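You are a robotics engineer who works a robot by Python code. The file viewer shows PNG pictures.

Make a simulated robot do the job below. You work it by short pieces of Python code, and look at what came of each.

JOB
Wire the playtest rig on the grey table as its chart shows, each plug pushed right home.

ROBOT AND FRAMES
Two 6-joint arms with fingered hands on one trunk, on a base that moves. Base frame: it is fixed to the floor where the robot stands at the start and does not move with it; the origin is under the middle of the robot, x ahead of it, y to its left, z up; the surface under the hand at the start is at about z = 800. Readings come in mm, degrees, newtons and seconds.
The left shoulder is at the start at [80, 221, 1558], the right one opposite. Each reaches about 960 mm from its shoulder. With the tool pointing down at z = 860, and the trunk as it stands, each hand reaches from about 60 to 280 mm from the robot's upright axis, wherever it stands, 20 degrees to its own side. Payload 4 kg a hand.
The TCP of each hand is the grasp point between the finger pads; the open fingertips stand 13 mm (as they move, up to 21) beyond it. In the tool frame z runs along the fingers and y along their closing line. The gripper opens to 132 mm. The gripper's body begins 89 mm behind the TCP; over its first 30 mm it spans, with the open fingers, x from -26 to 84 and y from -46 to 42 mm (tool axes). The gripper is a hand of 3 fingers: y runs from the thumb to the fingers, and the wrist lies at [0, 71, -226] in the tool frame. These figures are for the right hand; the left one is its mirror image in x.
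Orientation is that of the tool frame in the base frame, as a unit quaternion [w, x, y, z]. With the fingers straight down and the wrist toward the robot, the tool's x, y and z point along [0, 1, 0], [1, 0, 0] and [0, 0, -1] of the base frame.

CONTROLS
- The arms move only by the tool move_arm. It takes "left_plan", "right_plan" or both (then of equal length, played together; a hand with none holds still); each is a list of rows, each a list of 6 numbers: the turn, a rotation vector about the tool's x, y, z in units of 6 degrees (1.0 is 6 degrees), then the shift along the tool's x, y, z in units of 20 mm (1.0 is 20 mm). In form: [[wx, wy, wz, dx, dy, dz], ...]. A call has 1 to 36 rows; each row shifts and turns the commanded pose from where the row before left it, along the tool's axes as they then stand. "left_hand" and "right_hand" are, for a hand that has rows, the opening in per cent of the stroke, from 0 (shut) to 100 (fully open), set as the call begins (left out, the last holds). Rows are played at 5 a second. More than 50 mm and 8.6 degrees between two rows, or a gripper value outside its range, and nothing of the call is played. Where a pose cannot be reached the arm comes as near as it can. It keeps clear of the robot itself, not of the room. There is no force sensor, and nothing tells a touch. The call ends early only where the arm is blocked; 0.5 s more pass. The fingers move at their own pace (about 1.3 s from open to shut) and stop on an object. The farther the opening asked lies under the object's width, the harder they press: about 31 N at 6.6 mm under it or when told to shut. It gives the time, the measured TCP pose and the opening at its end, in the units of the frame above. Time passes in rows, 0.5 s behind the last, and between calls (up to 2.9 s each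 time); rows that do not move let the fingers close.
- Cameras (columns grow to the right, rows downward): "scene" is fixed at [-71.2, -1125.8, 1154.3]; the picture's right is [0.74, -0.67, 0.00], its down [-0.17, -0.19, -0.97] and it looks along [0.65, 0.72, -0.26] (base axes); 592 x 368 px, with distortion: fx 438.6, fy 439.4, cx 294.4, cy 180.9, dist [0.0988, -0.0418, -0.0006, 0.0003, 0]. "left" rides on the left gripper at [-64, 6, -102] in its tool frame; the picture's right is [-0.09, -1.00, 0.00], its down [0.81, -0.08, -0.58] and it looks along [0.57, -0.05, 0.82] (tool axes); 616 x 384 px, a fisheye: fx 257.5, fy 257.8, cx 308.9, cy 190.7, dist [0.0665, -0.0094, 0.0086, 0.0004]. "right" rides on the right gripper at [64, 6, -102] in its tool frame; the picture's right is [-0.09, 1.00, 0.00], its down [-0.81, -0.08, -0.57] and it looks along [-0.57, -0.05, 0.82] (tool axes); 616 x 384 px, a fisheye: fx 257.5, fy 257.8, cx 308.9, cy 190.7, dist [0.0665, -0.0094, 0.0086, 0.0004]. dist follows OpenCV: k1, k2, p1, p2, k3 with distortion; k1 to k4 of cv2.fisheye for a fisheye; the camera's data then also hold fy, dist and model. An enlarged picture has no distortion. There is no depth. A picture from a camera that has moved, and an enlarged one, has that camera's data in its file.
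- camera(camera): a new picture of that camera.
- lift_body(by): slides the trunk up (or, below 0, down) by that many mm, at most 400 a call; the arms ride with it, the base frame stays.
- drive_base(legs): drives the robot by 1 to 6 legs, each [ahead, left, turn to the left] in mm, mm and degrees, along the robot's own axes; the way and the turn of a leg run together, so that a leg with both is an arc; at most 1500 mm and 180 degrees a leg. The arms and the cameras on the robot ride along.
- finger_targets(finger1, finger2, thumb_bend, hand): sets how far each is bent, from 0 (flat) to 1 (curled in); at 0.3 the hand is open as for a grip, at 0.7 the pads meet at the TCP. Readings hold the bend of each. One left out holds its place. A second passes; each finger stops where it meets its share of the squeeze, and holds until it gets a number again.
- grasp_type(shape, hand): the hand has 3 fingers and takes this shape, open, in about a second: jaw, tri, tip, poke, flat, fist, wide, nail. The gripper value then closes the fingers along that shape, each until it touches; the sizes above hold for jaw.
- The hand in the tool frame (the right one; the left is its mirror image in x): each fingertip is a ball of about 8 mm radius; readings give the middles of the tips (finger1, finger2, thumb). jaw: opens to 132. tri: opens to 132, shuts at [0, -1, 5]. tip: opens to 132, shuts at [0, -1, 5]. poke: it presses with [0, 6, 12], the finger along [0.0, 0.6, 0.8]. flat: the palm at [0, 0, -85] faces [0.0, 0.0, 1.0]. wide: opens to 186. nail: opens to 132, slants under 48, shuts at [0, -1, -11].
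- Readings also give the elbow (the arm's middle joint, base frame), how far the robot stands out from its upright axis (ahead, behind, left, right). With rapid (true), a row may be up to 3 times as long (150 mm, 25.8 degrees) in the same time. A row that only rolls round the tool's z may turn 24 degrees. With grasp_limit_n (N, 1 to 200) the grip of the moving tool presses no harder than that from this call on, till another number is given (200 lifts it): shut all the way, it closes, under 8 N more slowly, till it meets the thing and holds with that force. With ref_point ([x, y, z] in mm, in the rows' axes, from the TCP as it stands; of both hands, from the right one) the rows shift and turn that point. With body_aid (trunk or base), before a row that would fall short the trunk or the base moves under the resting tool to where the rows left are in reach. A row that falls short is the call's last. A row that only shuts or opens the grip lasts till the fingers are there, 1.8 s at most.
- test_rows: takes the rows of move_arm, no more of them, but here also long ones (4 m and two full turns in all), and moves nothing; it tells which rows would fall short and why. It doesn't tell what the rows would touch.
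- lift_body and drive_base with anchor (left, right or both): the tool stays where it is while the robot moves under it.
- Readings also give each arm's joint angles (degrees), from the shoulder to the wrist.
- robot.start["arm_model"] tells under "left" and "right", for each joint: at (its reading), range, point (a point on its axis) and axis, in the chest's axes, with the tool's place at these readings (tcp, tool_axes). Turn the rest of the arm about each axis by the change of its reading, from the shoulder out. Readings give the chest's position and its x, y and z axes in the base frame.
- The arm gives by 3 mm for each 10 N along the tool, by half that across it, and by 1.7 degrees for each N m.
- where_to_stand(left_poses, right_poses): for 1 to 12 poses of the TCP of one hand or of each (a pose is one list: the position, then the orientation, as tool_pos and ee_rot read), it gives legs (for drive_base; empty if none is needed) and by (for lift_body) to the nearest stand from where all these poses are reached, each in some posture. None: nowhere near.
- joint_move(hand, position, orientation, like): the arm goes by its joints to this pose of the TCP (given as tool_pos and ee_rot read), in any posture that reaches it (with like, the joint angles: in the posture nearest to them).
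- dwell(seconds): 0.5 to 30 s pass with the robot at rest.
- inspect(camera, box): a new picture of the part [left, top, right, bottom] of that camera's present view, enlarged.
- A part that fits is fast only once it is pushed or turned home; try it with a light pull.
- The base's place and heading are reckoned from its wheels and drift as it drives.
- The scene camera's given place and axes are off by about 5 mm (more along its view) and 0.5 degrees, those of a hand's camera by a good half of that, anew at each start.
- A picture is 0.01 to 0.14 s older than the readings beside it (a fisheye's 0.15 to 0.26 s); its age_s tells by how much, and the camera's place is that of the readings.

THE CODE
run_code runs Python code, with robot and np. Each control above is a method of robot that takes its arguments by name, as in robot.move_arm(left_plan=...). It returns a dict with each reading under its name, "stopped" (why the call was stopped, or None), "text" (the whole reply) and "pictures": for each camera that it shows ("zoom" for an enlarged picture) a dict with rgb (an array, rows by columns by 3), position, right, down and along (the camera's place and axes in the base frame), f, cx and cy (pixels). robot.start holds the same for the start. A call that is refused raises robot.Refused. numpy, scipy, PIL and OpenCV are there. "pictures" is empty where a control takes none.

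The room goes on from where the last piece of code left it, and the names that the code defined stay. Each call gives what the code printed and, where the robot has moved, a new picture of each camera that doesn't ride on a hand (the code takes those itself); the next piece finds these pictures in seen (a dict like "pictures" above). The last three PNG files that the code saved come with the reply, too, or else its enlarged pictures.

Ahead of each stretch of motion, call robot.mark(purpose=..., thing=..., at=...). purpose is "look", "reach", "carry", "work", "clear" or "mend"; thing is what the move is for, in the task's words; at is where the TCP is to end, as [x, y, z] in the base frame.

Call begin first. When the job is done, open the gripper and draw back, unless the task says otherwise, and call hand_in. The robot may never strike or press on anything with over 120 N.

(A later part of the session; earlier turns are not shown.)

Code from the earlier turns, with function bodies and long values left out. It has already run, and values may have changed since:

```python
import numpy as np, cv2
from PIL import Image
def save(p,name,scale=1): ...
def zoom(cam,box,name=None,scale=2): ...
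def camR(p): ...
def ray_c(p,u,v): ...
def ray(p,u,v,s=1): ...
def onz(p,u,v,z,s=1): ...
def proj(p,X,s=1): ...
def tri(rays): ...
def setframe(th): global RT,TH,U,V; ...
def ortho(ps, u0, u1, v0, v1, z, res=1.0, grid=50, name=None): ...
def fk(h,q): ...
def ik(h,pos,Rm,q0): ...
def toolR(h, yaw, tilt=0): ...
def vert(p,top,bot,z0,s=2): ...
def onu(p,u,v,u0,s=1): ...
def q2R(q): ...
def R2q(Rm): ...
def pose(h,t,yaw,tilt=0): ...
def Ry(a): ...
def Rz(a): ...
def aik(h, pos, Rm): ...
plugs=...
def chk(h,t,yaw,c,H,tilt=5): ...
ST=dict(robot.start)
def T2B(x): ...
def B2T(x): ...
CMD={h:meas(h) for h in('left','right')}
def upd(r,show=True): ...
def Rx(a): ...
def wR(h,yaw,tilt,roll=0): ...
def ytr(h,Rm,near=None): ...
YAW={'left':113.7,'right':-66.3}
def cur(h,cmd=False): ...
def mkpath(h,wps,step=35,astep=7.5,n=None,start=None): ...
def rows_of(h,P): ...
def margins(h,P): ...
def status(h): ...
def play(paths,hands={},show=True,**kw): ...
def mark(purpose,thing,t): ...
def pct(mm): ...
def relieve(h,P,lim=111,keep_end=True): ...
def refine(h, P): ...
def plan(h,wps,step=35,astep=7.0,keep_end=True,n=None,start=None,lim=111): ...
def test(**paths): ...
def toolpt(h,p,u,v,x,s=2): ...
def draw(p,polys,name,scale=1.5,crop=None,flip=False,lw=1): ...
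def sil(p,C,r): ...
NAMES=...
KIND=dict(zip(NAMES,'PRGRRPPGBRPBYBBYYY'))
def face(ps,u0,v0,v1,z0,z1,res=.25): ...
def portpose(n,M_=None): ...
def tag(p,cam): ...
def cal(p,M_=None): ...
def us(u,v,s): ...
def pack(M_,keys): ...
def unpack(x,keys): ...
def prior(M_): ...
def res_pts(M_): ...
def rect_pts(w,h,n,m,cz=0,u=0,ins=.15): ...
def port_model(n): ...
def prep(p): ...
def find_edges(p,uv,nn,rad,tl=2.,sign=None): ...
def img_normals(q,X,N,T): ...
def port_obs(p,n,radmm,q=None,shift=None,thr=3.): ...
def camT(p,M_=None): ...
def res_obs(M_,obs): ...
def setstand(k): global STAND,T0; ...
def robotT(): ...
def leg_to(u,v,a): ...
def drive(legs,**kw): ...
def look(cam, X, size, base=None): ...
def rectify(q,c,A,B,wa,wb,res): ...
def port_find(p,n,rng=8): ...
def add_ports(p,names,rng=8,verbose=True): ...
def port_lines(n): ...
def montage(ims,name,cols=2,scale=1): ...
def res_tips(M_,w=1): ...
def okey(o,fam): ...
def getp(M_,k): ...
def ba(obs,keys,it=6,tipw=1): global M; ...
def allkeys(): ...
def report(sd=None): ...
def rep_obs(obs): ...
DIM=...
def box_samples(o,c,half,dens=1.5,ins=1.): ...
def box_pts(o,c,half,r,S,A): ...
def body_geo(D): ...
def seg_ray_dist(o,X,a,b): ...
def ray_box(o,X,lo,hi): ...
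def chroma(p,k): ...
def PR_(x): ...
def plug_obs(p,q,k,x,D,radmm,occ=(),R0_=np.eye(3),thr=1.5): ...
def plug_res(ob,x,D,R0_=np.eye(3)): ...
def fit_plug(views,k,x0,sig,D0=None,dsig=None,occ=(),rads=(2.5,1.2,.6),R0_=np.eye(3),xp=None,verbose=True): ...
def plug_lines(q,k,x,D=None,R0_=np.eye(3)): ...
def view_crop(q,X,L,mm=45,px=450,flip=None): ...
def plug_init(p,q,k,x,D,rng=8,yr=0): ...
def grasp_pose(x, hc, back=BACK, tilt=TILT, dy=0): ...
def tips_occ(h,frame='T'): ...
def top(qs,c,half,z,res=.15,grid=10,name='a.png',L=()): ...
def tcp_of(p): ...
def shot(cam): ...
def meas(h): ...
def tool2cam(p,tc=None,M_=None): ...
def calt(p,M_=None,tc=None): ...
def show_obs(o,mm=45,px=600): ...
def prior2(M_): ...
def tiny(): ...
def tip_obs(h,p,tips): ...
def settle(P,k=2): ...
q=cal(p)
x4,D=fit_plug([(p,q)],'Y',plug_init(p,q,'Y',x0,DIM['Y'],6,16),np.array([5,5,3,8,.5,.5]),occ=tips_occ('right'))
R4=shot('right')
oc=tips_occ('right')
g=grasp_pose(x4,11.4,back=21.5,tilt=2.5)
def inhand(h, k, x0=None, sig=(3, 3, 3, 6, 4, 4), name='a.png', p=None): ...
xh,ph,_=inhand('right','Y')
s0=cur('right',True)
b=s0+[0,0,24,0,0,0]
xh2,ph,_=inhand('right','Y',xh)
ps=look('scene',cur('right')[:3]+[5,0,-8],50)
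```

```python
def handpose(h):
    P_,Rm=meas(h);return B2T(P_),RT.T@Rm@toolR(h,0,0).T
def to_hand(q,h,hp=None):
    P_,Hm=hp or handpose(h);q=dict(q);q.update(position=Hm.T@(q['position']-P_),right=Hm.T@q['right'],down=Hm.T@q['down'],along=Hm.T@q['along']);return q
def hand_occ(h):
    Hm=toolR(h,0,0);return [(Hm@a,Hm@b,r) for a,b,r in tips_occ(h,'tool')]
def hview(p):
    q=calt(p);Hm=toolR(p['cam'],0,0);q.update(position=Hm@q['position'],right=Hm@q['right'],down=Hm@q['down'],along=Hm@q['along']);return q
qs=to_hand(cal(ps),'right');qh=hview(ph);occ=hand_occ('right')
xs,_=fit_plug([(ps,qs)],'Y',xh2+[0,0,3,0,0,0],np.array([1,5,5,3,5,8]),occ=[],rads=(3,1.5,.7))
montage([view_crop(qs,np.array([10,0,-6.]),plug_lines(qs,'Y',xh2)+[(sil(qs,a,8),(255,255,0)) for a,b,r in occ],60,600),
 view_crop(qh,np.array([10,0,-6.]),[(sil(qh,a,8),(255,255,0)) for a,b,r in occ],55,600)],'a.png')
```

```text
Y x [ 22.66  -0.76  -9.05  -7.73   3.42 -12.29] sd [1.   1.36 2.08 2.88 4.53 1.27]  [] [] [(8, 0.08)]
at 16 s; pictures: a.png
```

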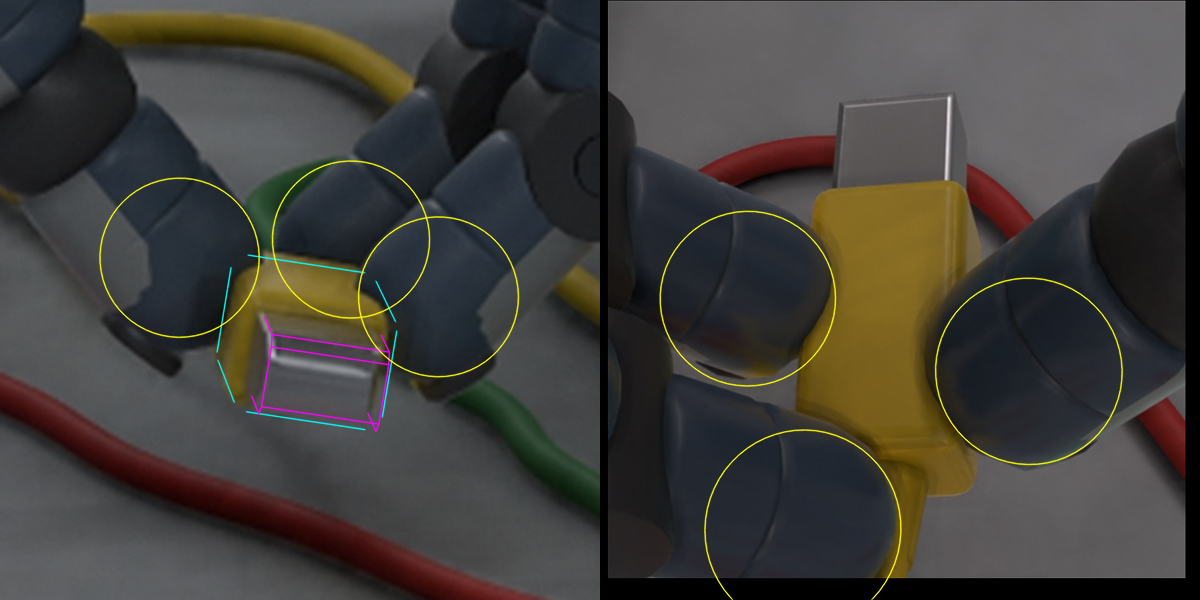

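```python
def hand_for(h,n,xh,gap,off=(0,0),k=None):
    # hand pose that puts the metal tip `gap` mm before port n, square to it
    c,Rb=portpose(n);Hm=Rb@PR_(xh).T;front=c+Rb@[-gap-DIM[KIND[n]][4],off[0],off[1]]
    return np.r_[front-Hm@xh[:3],ytr(h,RT@Hm@toolR(h,0,0),0)]
for n in ('Rou1','Rou2','Rec3','Con4'):
    a=hand_for('right',n,xh2,-12);m=margins('right',[a])[0];print(n,a,m)
for k,(u,v,y) in plugs.items(): print(k,[round(margins(h,[[u,v,816,y,3,0]])[0][1]) for h in('left','right')],end='; ')
print();print([(n,[round(margins(h,[list(portpose(n)[0]-[21,0,-8])+[0,3,0]])[0][1]) for h in('left','right')]) for n in NAMES])
tiny()
```

```text
Rou1 [ 811.82 -666.92  849.7     8.     -1.48   10.98] (array([  72.89,   23.37,   48.34,  -21.52,  -49.58, -136.92]), np.float64(34.10956303014309), np.float64(685.3534457689806))
Rou2 [ 811.85 -714.91  849.7     8.     -1.48   10.98] (array([  76.25,   34.47,   29.33,  -22.89,  -41.09, -136.78]), np.float64(15.333497243434568), np.float64(712.8867708136133))
Rec3 [ 811.69 -594.17  849.7     8.03   -1.48   10.98] (array([  66.77,   12.71,   64.14,  -22.54,  -56.54, -132.53]), np.float64(39.47380583316752), np.float64(648.1221579372425))
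Con4 [ 811.49 -418.36  849.7     8.06   -1.48   10.98] (array([  45.23,   -3.09,   83.35,  -27.57,  -68.67, -112.63]), np.float64(46.327394558565985), np.float64(586.4091022072763))
Y1a [2, 22]; Y1b [1, -10]; Ga [21, 13]; Gb [19, 15]; R1a [11, -36]; R1b [12, -51]; B1a [37, 28]; B1b [42, 26]; Y2a [19, 16]; Y2b [13, 25]; P1a [5, 32]; P1b [5, 28]; P2a [-67, 18]; P2b [13, 9]; R2a [-152, 8]; R2b [-125, 8]; B2a [-38, 7]; B2b [-12, 10]; 
[('Mon1', [31, -127]), ('Mon2', [33, -89]), ('Mon3', [33, -51]), ('Pow1', [27, 15]), ('Pow2', [18, 14]), ('Cap1', [-14, 13]), ('Cap2', [-32, 14]), ('Cap3', [-53, 17]), ('Cap4', [-76, 21]), ('Con1', [-119, 29]), ('Con2', [-148, 34]), ('Con3', [-178, 40]), ('Con4', [-209, 45]), ('Rec1', [-265, 53]), ('Rec2', [-300, 50]), ('Rec3', [-336, 44]), ('Rou1', [-392, 37]), ('Rou2', [-430, 33])]
at 16 s; pictures: t.png
```

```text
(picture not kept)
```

```python
pre=hand_for('right','Rou1',xh2,12)
P=plan('right',[[715,70,900,-90,3,3],[670,-100,950,-65,3,5],[640,-380,960,-40,3,8],[655,-600,925,-15,0,10],[735,-665,868,5,-1,11],pre],step=34,astep=6.5)
test(right=P)
mark('carry','yellow cable plug',pre)
play({'right':settle(P)})
xh3,ph,_=inhand('right','Y',xh2)
save(shot('right'),'b.png',1.5)
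```

```text
right 29 rows; margins [18, 14, 9, 6, 4, 4, 4, 4, 5, 4, 4, 5, 4, 4, 5, 9, 16, 22, 26, 30, 31, 28, 25, 23, 23, 24, 26, 28, 30, 32]
right hand would fall short: row 14, 15, 16, 17, 18, 19, 20, 21, 22, 23, 24, 25, 26, 27, 28, 29 (row 14: the arm would meet the robot's body; short by 35.0 mm and 5.0 degrees; another posture of the arm reaches the last pose; with body_aid the robot looks for a place from which the rows are in reach)
right fingertips at the last pose, as now bent (base frame): [[448.0, -919.0, 847.0], [472.0, -921.0, 846.0], [454.0, -941.0, 845.0]]
right t=20.2 [ 642.96 -269.97  957.94  -49.03    6.76   12.75] gap 3.1 q [  14.  -36.  126.  -20. -110.  -32.] chestz 1558.3
Y x [ 22.64  -1.17  -9.79  -7.83   2.98 -10.67] sd [3. 3. 3. 6. 4. 4.]  [] [] []
at 20 s; pictures: scene, a.png, b.png
```

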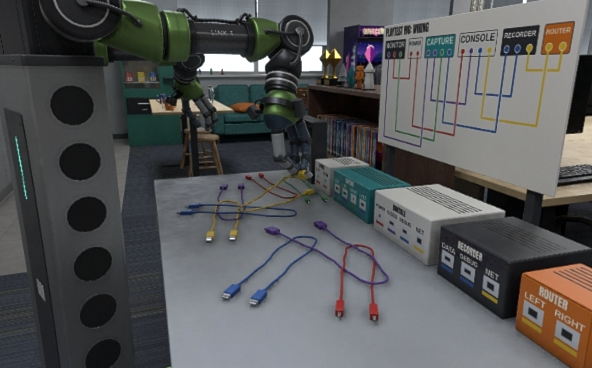

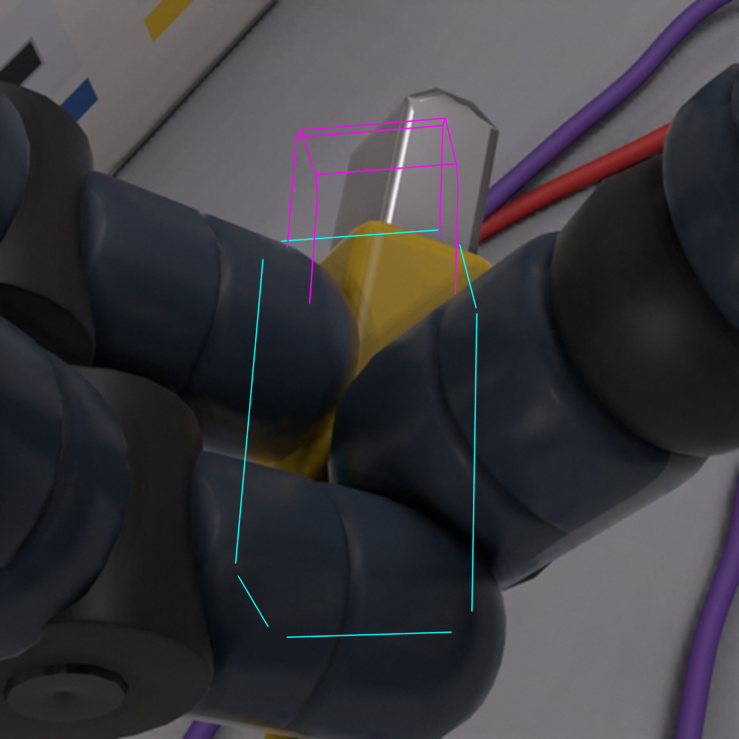

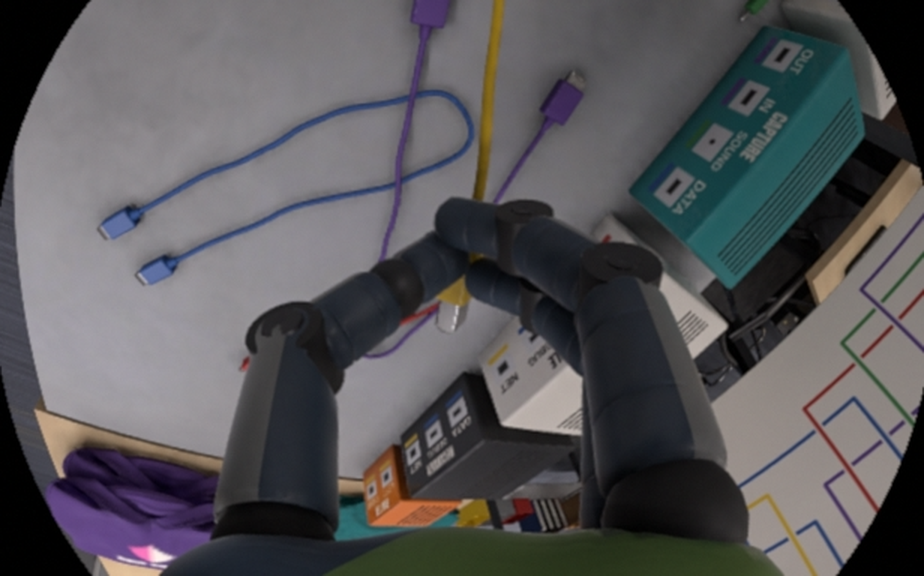

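```python
CMD['right']=meas('right');YAW['right']=-49
print(ST['right_fingertips'],ST['text'][:300])
ps=look('scene',cur('right')[:3]+[0,0,-8],60);save(ps,'a.png',1.5)
ps2=tag(zoom('scene',[170,140,350,250]),'scene');save(ps2,'b.png',2)
```

```text
[[12.0, 0.0, 1.9], [-12.3, 9.1, 3.7], [-0.5, -4.6, 1.9]] time_s: 20.2
left_tool_pos: [601.2, 30.7, 979.4]
left_ee_rot: [-0.02, 0.972, 0.09, 0.217]
left_finger_gap: 34.6
left_shape: jaw
left_bend: [0.6, 0.6, 0.59]
left_fingertips: [[-11.9, 23.9, 5.0], [13.0, 24.1, 5.9], [0.5, -25.8, 3.9]]
left_joint angles: [-17.6, -30.7, 0.0, 121.6, -46.1, -91.3, -53.8]
l
at 20 s; pictures: a.png, b.png
```

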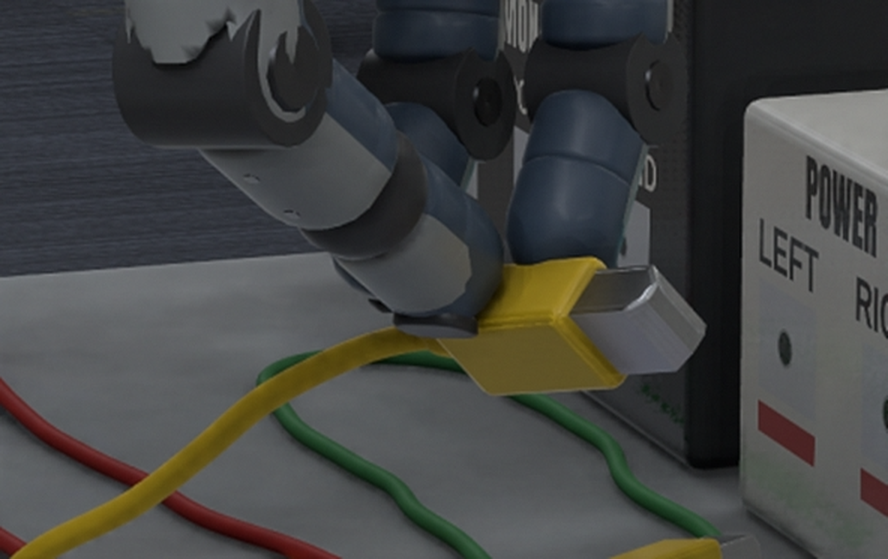

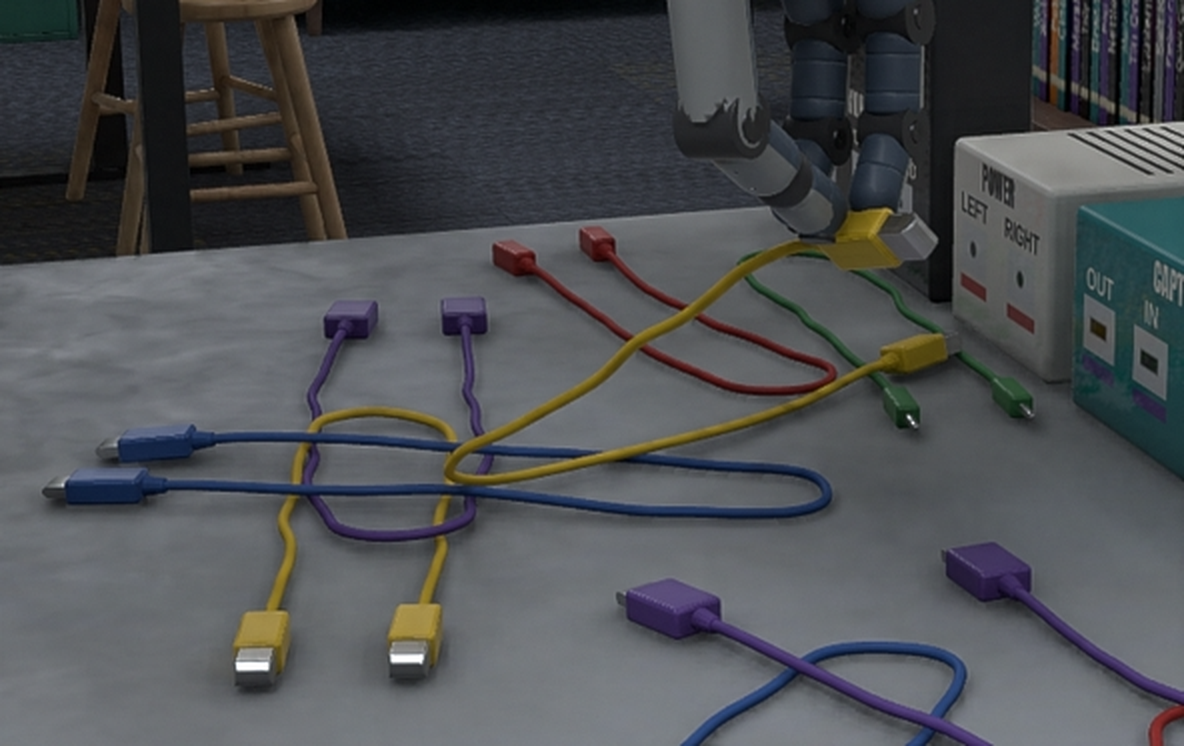

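```python
def go(paths,hands={},k=2,force=False,**kw):
    rows={h:rows_of(h,P) for h,P in paths.items()};n=max(len(r) for r in rows.values())
    tx=robot.test_rows(**{h+'_plan':(r+[[0.]*6]*(n-len(r)))[:36] for h,r in rows.items()})['text']
    if 'short' in tx and not force: print('NOT MOVED:',tx);raise SystemExit
    r=play({h:settle(P,k) for h,P in paths.items()},hands,**kw)
    for h,P in paths.items():
        if np.linalg.norm(cur(h)[:3]-P[-1][:3])>8: print('ENDED OFF TARGET',h,cur(h),P[-1]);CMD[h]=meas(h);YAW[h]=cur(h)[3]
    return r
tgt=[748,-103,822,-45,0,24]
P=plan('right',[[700,-170,870,-47,3,20],tgt],step=38)
mark('mend','yellow cable plug',tgt)
go({'right':P},k=0)
ps=look('scene',cur('right')[:3]+[0,0,-8],60);save(ps,'a.png',1.3)
save(look('right',cur('right')[:3]+[5,-5,-8],150),'b.png',1.2)
```

```text
right 8 rows; margins [4, 5, 8, 11, 14, 17, 20, 23, 24]
right t=22.3 [ 750.36 -104.46  822.33  -45.05   -0.29   24.08] gap 3.2 q [ -6. -12.  87.  -4. -90. -15.] chestz 1558.3
at 22 s; pictures: scene, a.png, b.png
```

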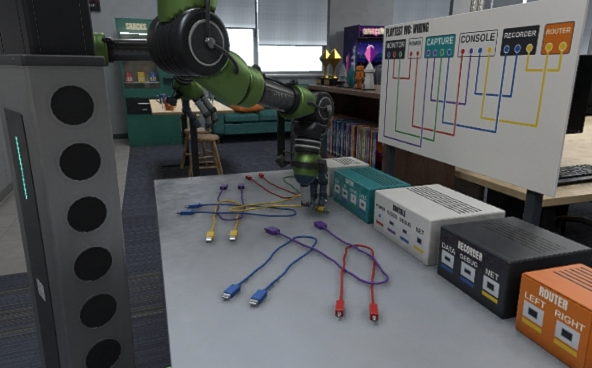

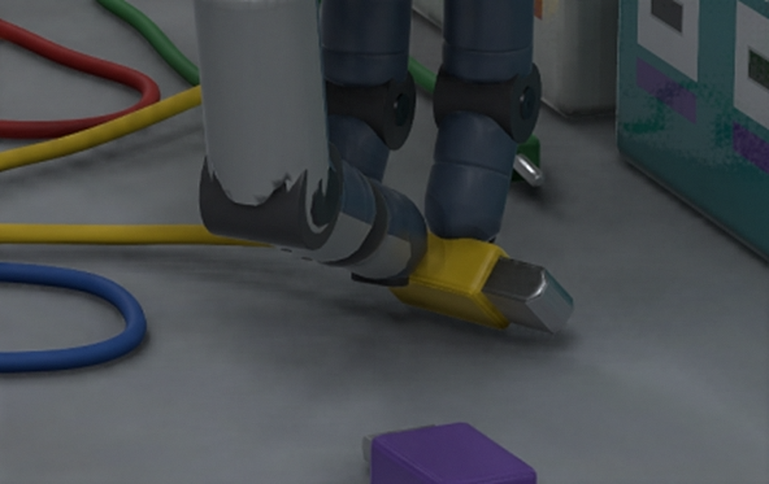

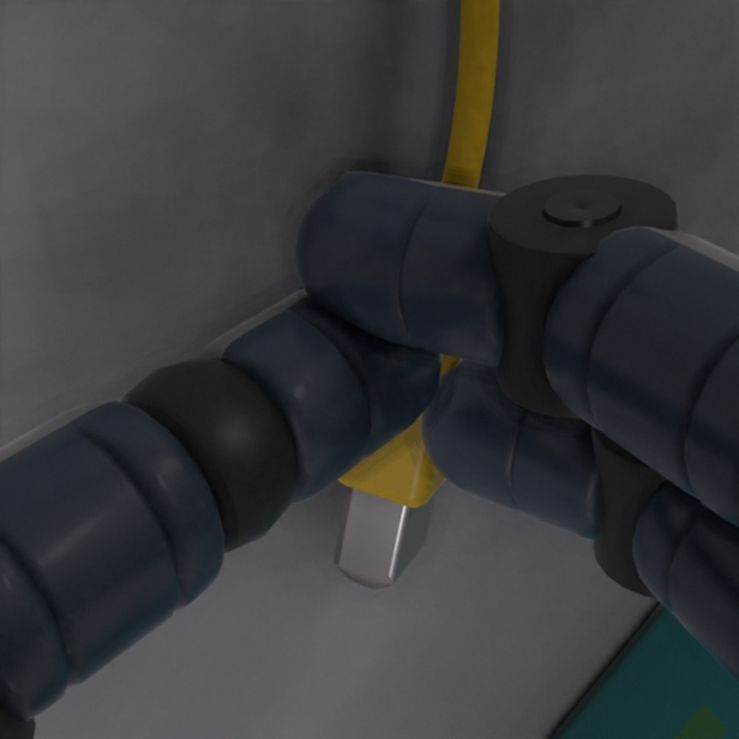

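```python
s0=cur('right',True)
play({'right':np.array([s0,s0+[0,0,-1.5,0,0,0],s0+[0,0,-1.5,0,0,0],s0+[0,0,-1.5,0,0,0]])},{'right':pct(32)},show=False)
hov=[742,-100,850,-45,0,0]
P=plan('right',[hov],step=12,start=cur('right',True));go({'right':P})
p=look('right',np.array([760,-115,806]),130);save(p,'a.png',1.2)
ps=look('scene',np.array([755,-110,815]),60);save(ps,'b.png',1.2)
```

```text
right 5 rows; margins [24, 20, 11, 6, 4, -3]
right t=25.5 [ 745.17 -100.6   846.56  -45.08    0.02    2.26] gap 31.3 q [ -11.   -1.   79.   -7. -115.  -11.] chestz 1558.1
at 26 s; pictures: scene, a.png, b.png
```

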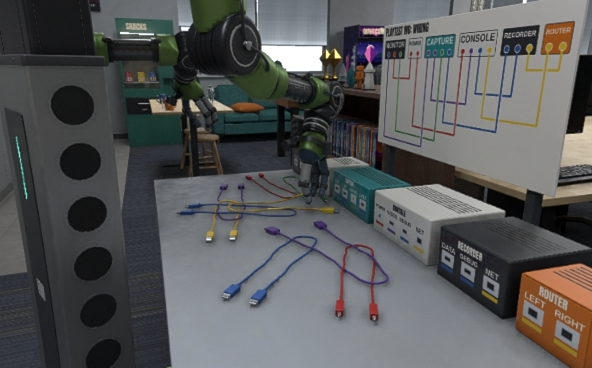

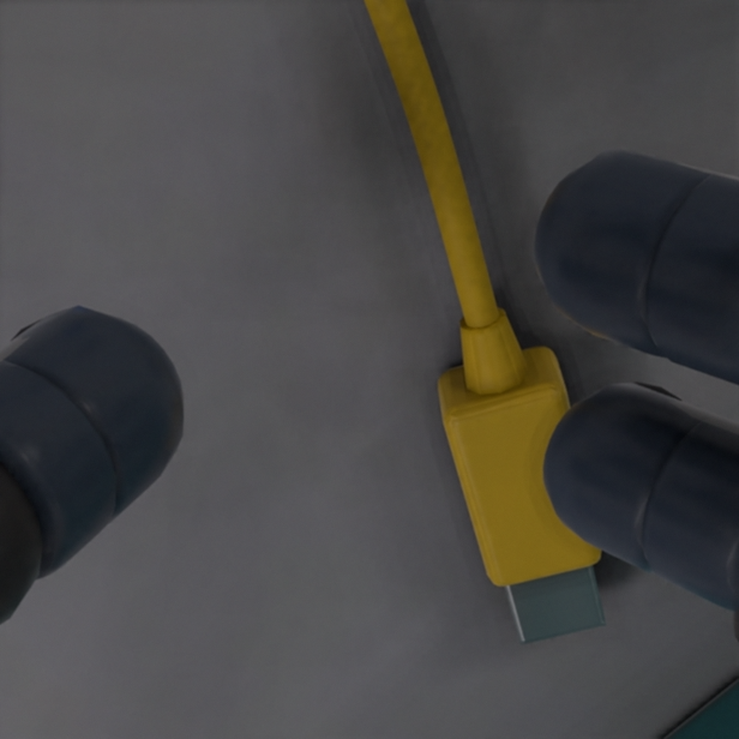

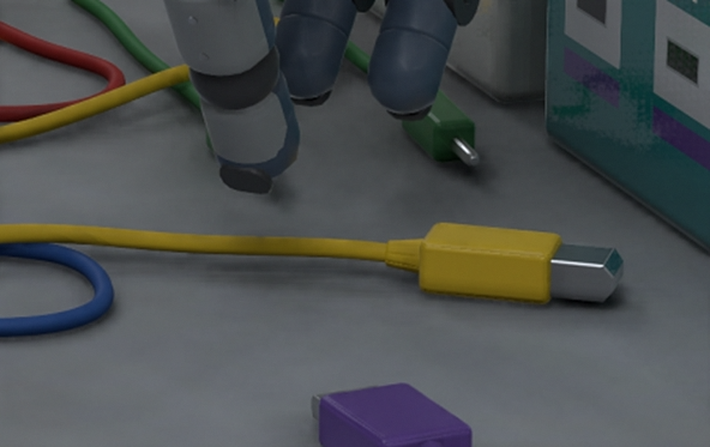

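```python
def locate(h,k,x0,rng=10,yr=16,size=110,name='a.png',zfix=True,D=None):
    x0=np.array(x0,float);p=look(h,x0[:3]-PR_(x0)[:,0]*10,size);q=cal(p);D=DIM[k] if D is None else D
    x,_=fit_plug([(p,q)],k,plug_init(p,q,k,x0,D,rng,yr),np.array([5,5,2,8,1.,1.]),D0=D,occ=tips_occ(h))
    im=view_crop(q,x[:3]-PR_(x)[:,0]*10,plug_lines(q,k,x,D),75,450)
    if name: Image.fromarray(np.ascontiguousarray(im)).save(name)
    return x,im
CMD['right']=meas('right')
x5,_=locate('right','Y',[779,-115,805.8,-37,0,0],12,16,name='c.png')
mark('reach','yellow cable plug',x5[:3])
r=upd(robot.grasp_type(shape='nail',hand='right'));print(ST['right_fingertips'],ST['right_bend']);status('right')
hov=grasp_pose(x5,30,back=20,tilt=0)
P=plan('right',[hov],step=8);go({'right':P},{'right':pct(25)},k=4)
print(ST['right_fingertips'],ST['right_bend'])
p=look('right',cur('right')[:3],200);save(p,'a.png',1.2)
ps=look('scene',cur('right')[:3]+[0,0,5],80);save(ps,'b.png',1.5)
```

```text
Y x [ 794.53 -121.15  804.98  -35.07   -1.09    0.05] sd [0.22 0.19 0.33 0.17 0.71 0.46]  [] [] [(29, 0.09)]
[[12.8, 72.3, 5.9], [-12.4, 73.3, 6.1], [0.2, -73.7, 3.1]] [0.31, 0.31, 0.3]
right t=26.4 [ 745.45 -100.48  846.46  -45.08    0.02    2.27] gap 131.1 q [ -11.   -1.   79.   -7. -115.  -11.] chestz 1559.0
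right 6 rows; margins [-1, 4, 4, 4, 4, 4, 3]
right t=28.6 [ 778.07 -109.85  834.35  -34.71    0.04   -0.02] gap 23.1 q [  -9.    4.   70.  -15. -112.  -23.] chestz 1559.0
[[12.4, 18.2, -11.7], [-12.1, 18.6, -12.5], [0.6, -18.1, -13.8]] [0.7, 0.7, 0.48]
at 29 s; pictures: scene, c.png, a.png, b.png
```

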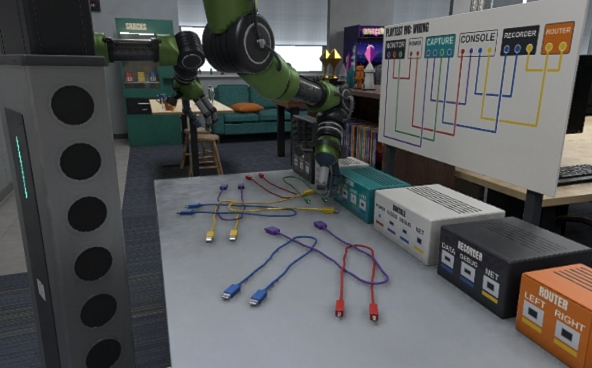

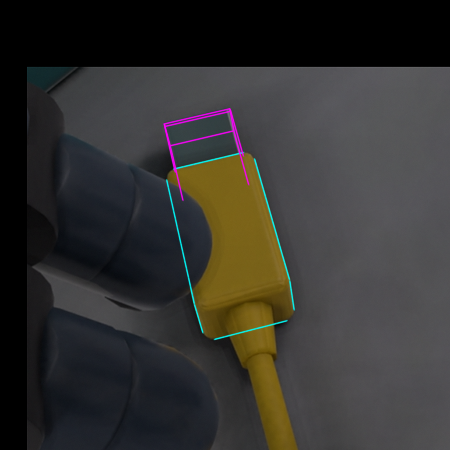

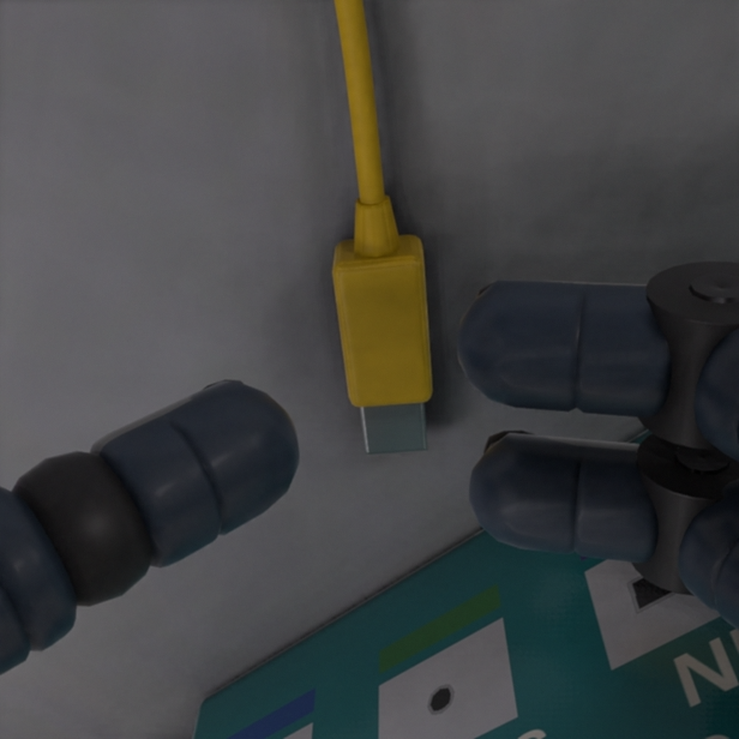

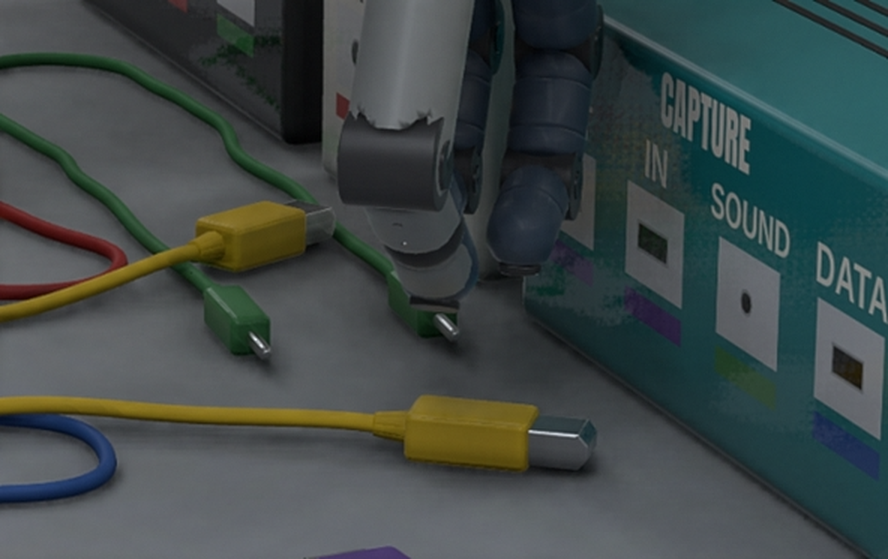

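```python
def two(p,a,b,s):
    q=calt(p);o,d1=ray(q,*a,s);_,d2=ray(q,*b,s);return tri([(o,d1),(o+[24,0,0],d2)])
print('DIP hub',two(p,(714,288),(707,460),1.2))
pw=tag(zoom('right',[300,90,520,310]),'right');save(pw,'a.png',1.5)
pl_=shot('left');save(look('left',cur('right')[:3]+[0,0,20],110),'b.png',1.3)
```

```text
DIP hub (array([ 18.34,  41.61, -16.21]), [1.03, 1.03])
at 29 s; pictures: a.png, b.png
```

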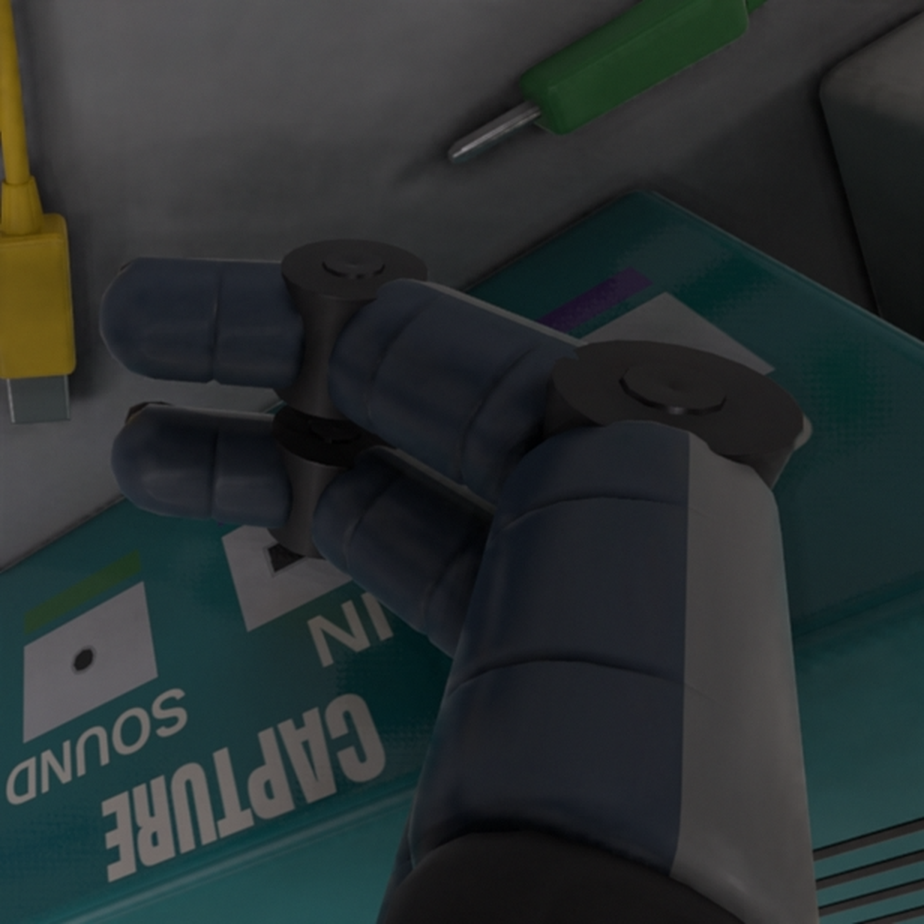

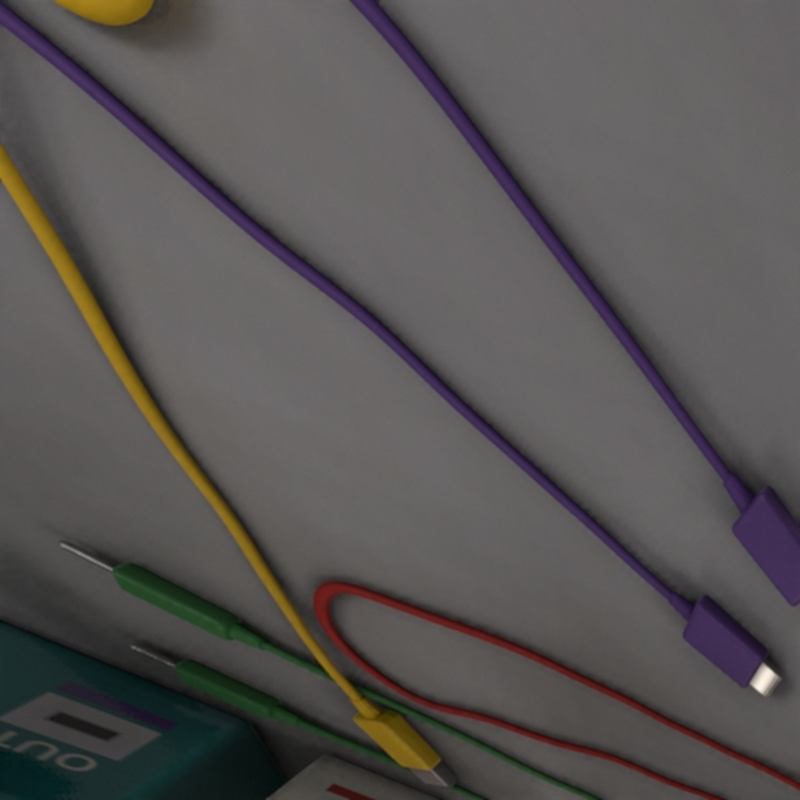

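```python
q=calt(pw)
def atx(q,uv,x,s):
    o,d=ray(q,*uv,s);return o+d*(x-o[0])/d[0]
for xx in(20,21,22,23): print(xx,atx(q,(355,262),xx,1.5),atx(q,(675,385),xx,1.5))
P_,Rm=meas('right')
for nm,t,r in(('dip',[-21,39,-22],8.5),('pip',[-22,55,-47],9.5)): print(nm,B2T(P_+Rm@t)+[r*.57,0,0])
print(portpose('Cap2')[0]);tiny()
```

```text
20 [ 20.    40.45 -18.99] [ 20.    57.97 -47.27]
21 [ 21.    39.66 -21.03] [ 21.    56.77 -48.65]
22 [ 22.    38.87 -23.08] [ 22.    55.57 -50.03]
23 [ 23.    38.09 -25.13] [ 23.    54.37 -51.41]
dip [822.38 -89.74 856.35]
pip [832.87 -77.14 881.35]
[833.11 -94.32 839.3 ]
at 29 s; pictures: t.png
```

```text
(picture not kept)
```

```python
x6,_=locate('right','Y',x5,4,4,name=None)
def gpose(x,z,back,dyaw=0,tilt=0,dy=0):
    d=Rz(x[3]);c=x[:3]-d[:,0]*back+d[:,1]*dy;return np.array([c[0],c[1],z,x[3]+dyaw,tilt,0])
g=gpose(x6,797.5,20,7,dy=-.5);print(g)
mark('reach','yellow cable plug',g)
P=plan('right',[g+[0,0,16,0,0,0],g+[0,0,3,0,0,0]],step=9);P=np.vstack([P,g])
go({'right':P});print(ST['right_fingertips'],ST['right_bend'])
def inhand(h,k,x0=None,sig=(3,3,3,6,4,4),name='a.png',p=None,z0=4,px=600):
    P_,Hm=handpose(h);p=p or look(h,P_+Hm@[14,0,z0],105);q=hview(p)
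    if x0 is None: x0=plug_init(p,q,k,np.array([20.,0,z0,0,0,0]),DIM[k],5,12)
    x,_=fit_plug([(p,q)],k,x0,np.array(sig,float),occ=hand_occ(h))
    im=view_crop(q,np.array([12.,0,z0]),plug_lines(q,k,x),52,px)
    if name: Image.fromarray(np.ascontiguousarray(im)).save(name)
    return x,p,im
def tips_occ(h,frame='T'):
    tp=np.array(ST[h+'_fingertips']);out=[];sl=np.array([0,21,-10.]) if ST[h+'_shape']=='nail' else np.array([0,15,-19.])
    for i,t in enumerate(tp):
        b=t+sl*[0,1 if i<2 else -1,1];a=t
        if frame=='T':
            P_,Rm=meas(h);a=B2T(P_+Rm@a);b=B2T(P_+Rm@b)
        out.append((a,b,8.6))
    return out
xt,ph,_=inhand('right','Y',z0=7)
ps=look('scene',cur('right')[:3]+[0,0,15],60);save(ps,'b.png',1.3)
```

```text
Y x [ 794.99 -120.38  803.82  -34.92   -1.41    0.32] sd [0.09 0.08 0.26 0.11 0.76 0.4 ]  [] [] [(39, 0.12)]
[ 778.3  -109.34  797.5   -27.92    0.      0.  ]
right 6 rows; margins [3, 4, 6, 8, 9, 11, 11]
right t=30.5 [ 775.84 -108.88  796.97  -28.26   -0.15   -0.34] gap 25.5 q [ -10.    7.   60.  -18. -104.  -26.] chestz 1559.0
[[11.7, 19.6, -10.3], [-11.5, 20.7, -10.6], [0.5, -22.0, -12.3]] [0.68, 0.68, 0.48]
Y x [20.76 -2.87  6.83 -6.67 -0.88  0.94] sd [0.27 0.06 0.36 0.1  1.2  0.45]  [] [] [(35, 0.07)]
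at 31 s; pictures: scene, a.png, b.png
```

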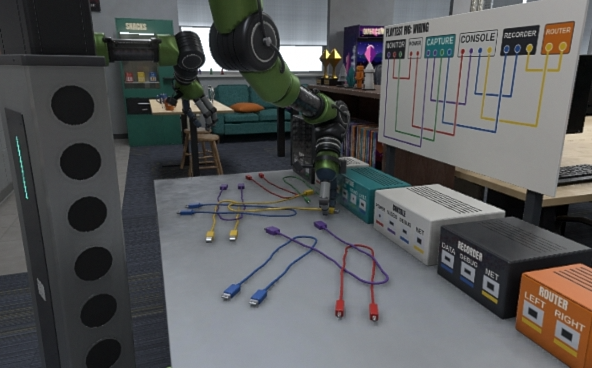

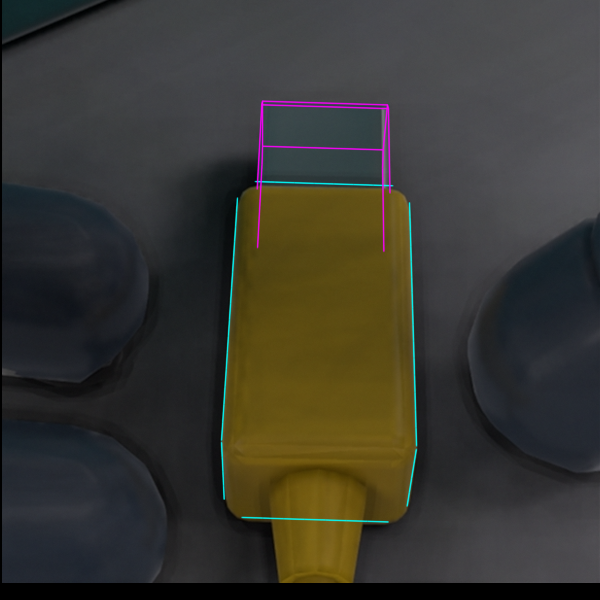

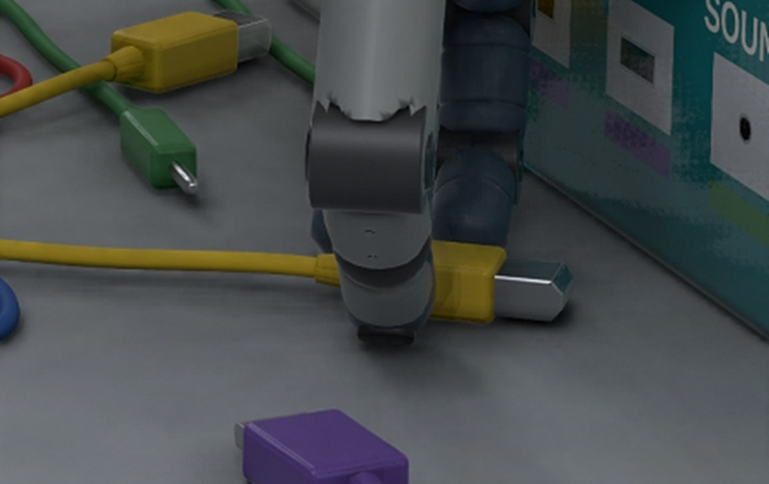

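```python
s0=cur('right',True);g=s0.copy();g[:3]+=Rz(s0[3])@[0,-1.8,0]+[0,0,-2.5];g[5]+=2.5
go({'right':np.array([s0,g])});print(g,ST['right_fingertips'],ST['right_bend'])
xt,ph,_=inhand('right','Y',xt+[0,2,2,0,0,-2.5],z0=8)
ps=look('scene',cur('right')[:3]+[0,0,15],60);save(ps,'b.png',1.3)
```

```text
right t=31.4 [ 776.48 -110.21  798.43  -28.28   -0.02    2.04] gap 25.1 q [ -10.    5.   63.  -17. -102.  -27.] chestz 1559.0
[ 777.46 -110.93  795.    -27.92   -0.      2.5 ] [[11.7, 19.6, -10.3], [-11.5, 20.7, -10.6], [0.2, -21.2, -13.0]] [0.68, 0.68, 0.48]
Y x [21.07 -0.79  6.93 -6.65 -1.47 -2.34] sd [0.09 0.04 0.11 0.09 0.42 0.33]  [] [] [(45, 0.13)]
at 31 s; pictures: scene, a.png, b.png
```

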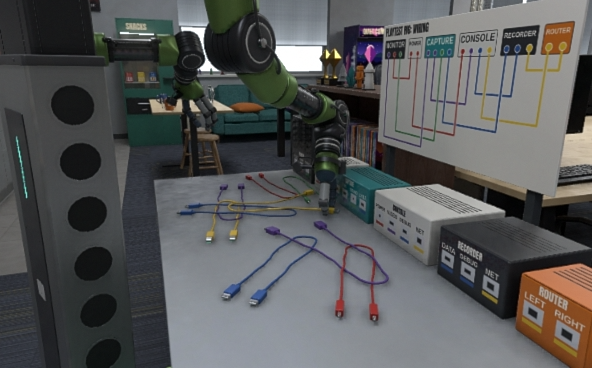

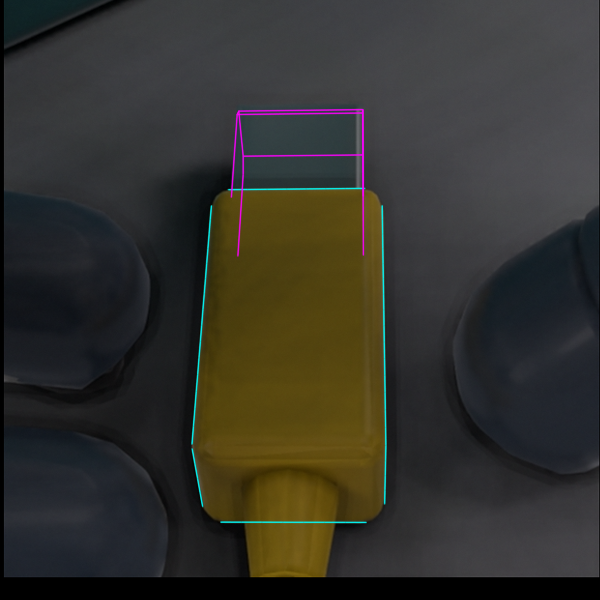

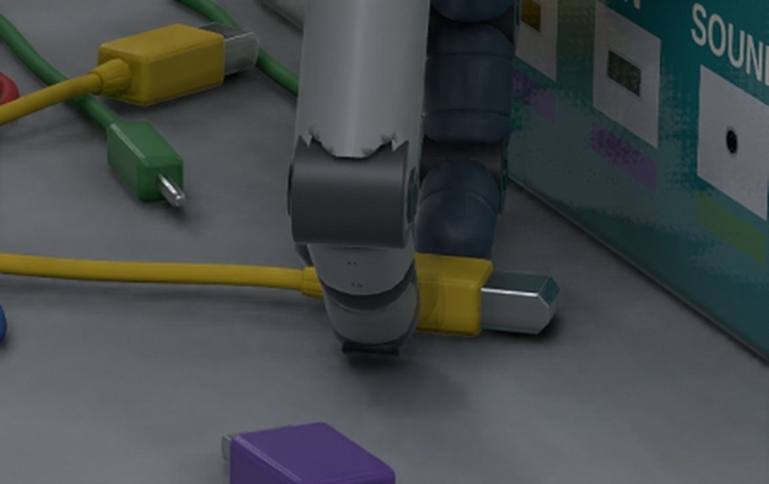

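```python
s0=cur('right',True);g=s0+[0,0,1.5,0,0,0]
play({'right':np.array([s0,g,g,g,g,g,g])},{'right':0},grasp_limit_n=6);print(ST['right_fingertips'],ST['right_bend'])
xt2,ph,_=inhand('right','Y',xt,z0=8)
ps=look('scene',cur('right')[:3]+[0,0,15],60);save(ps,'b.png',1.3)
```

```text
right t=32.8 [ 775.87 -110.81  797.79  -28.15    0.04    2.2 ] gap 11.5 q [ -10.    5.   63.  -17. -102.  -27.] chestz 1558.9
[[11.7, 11.4, -11.2], [-11.4, 13.2, -11.6], [0.4, -13.6, -13.2]] [0.73, 0.72, 0.53]
Y x [22.27 -2.22  7.66 -8.04 -1.49 -3.04] sd [0.26 0.05 0.23 0.12 0.87 0.46]  [] [] [(26, 0.14)]
at 33 s; pictures: scene, a.png, b.png
```

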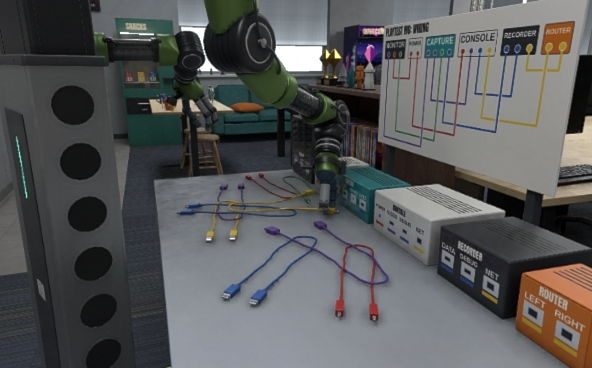

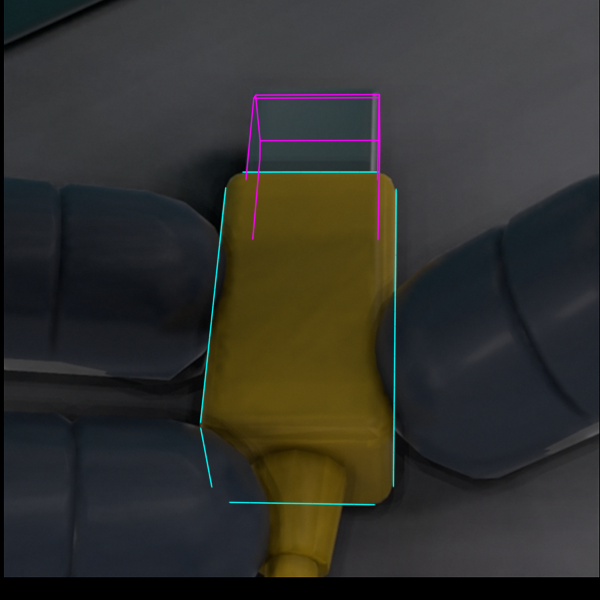

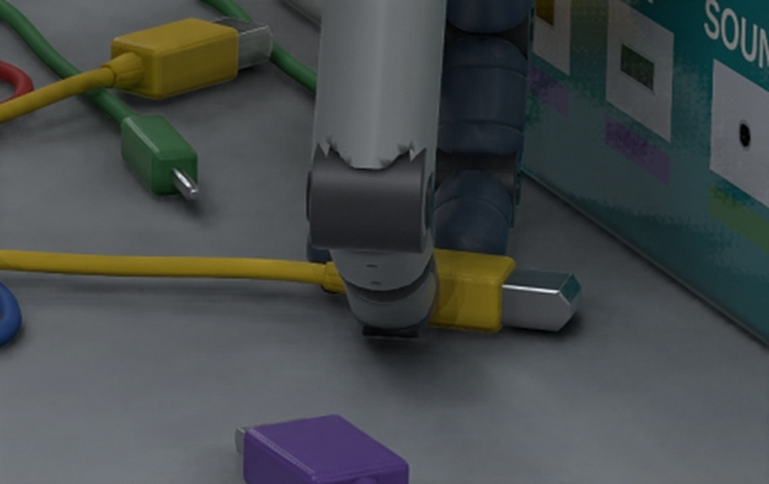

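```python
s0=cur('right',True);b=s0+[-6,0,34,0,0,0]
mark('carry','yellow cable plug',b)
go({'right':np.linspace(s0,b,5)},k=0,show=False)
play({'right':np.array([b]*5)},{'right':0},grasp_limit_n=12);print(ST['right_fingertips'],ST['right_bend'])
xt3,ph,_=inhand('right','Y',xt2,z0=8)
ps=look('scene',cur('right')[:3]+[0,0,15],60);save(ps,'b.png',1.3)
```

```text
right t=35.0 [ 769.12 -110.66  831.92  -28.26   -0.02    2.23] gap 10.7 q [ -10.    1.   74.  -18. -109.  -29.] chestz 1559.0
[[11.7, 11.4, -11.2], [-11.4, 13.2, -11.6], [0.5, -12.4, -13.6]] [0.73, 0.72, 0.54]
Y x [22.88 -2.45  7.68 -8.71  0.46 -6.12] sd [0.27 0.05 0.23 0.12 0.96 0.52]  [] [] [(24, 0.14)]
at 35 s; pictures: scene, a.png, b.png
```

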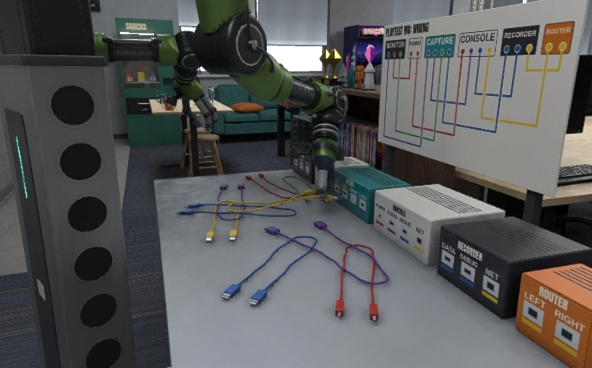

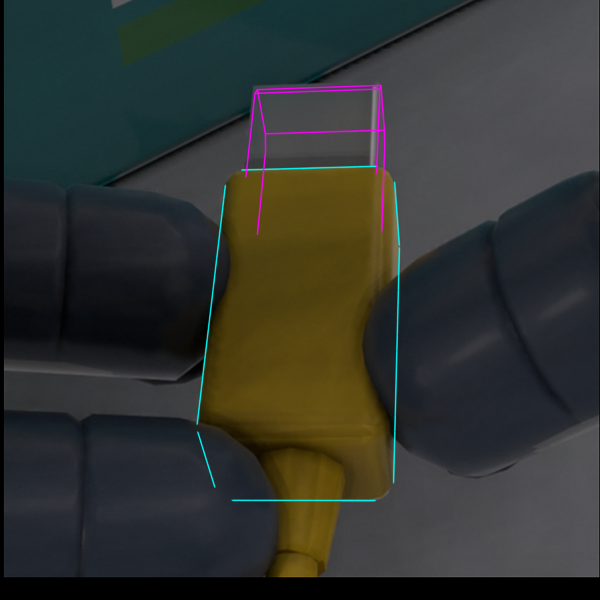

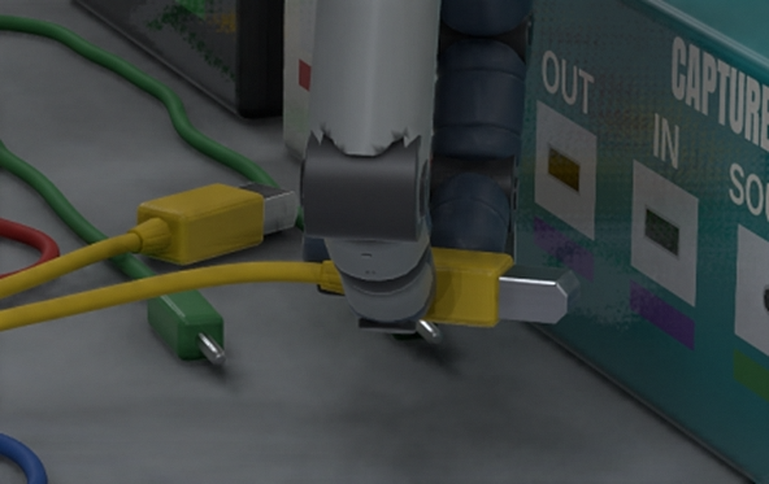

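```python
pre=hand_for('right','Rou1',xt3,14);print(pre)
P=plan('right',[[735,-170,872,-25,2,3],[712,-350,895,-15,2,4],[700,-560,885,-3,1,5],[735,-655,848,6,0,6],pre],step=30,astep=6.5)
mark('carry','yellow cable plug',pre)
go({'right':P})
xt4,ph,_=inhand('right','Y',xt3,z0=8)
save(shot('right'),'b.png',1.5)
```

```text
[ 784.82 -663.25  831.73    8.79    0.48    6.12]
right 23 rows; margins [6, 5, 4, 4, 4, 7, 10, 14, 19, 24, 29, 34, 39, 43, 45, 40, 36, 33, 30, 29, 28, 30, 32, 32]
right t=40.5 [ 788.67 -661.43  827.93    9.1     0.5     6.49] gap 10.7 q [  75.   17.   54.  -23.  -43. -137.] chestz 1558.0
Y x [23.28 -2.49  7.82 -8.94  1.32 -7.06] sd [0.26 0.05 0.22 0.14 0.97 0.49]  [] [] [(24, 0.1)]
at 41 s; pictures: scene, a.png, b.png
```

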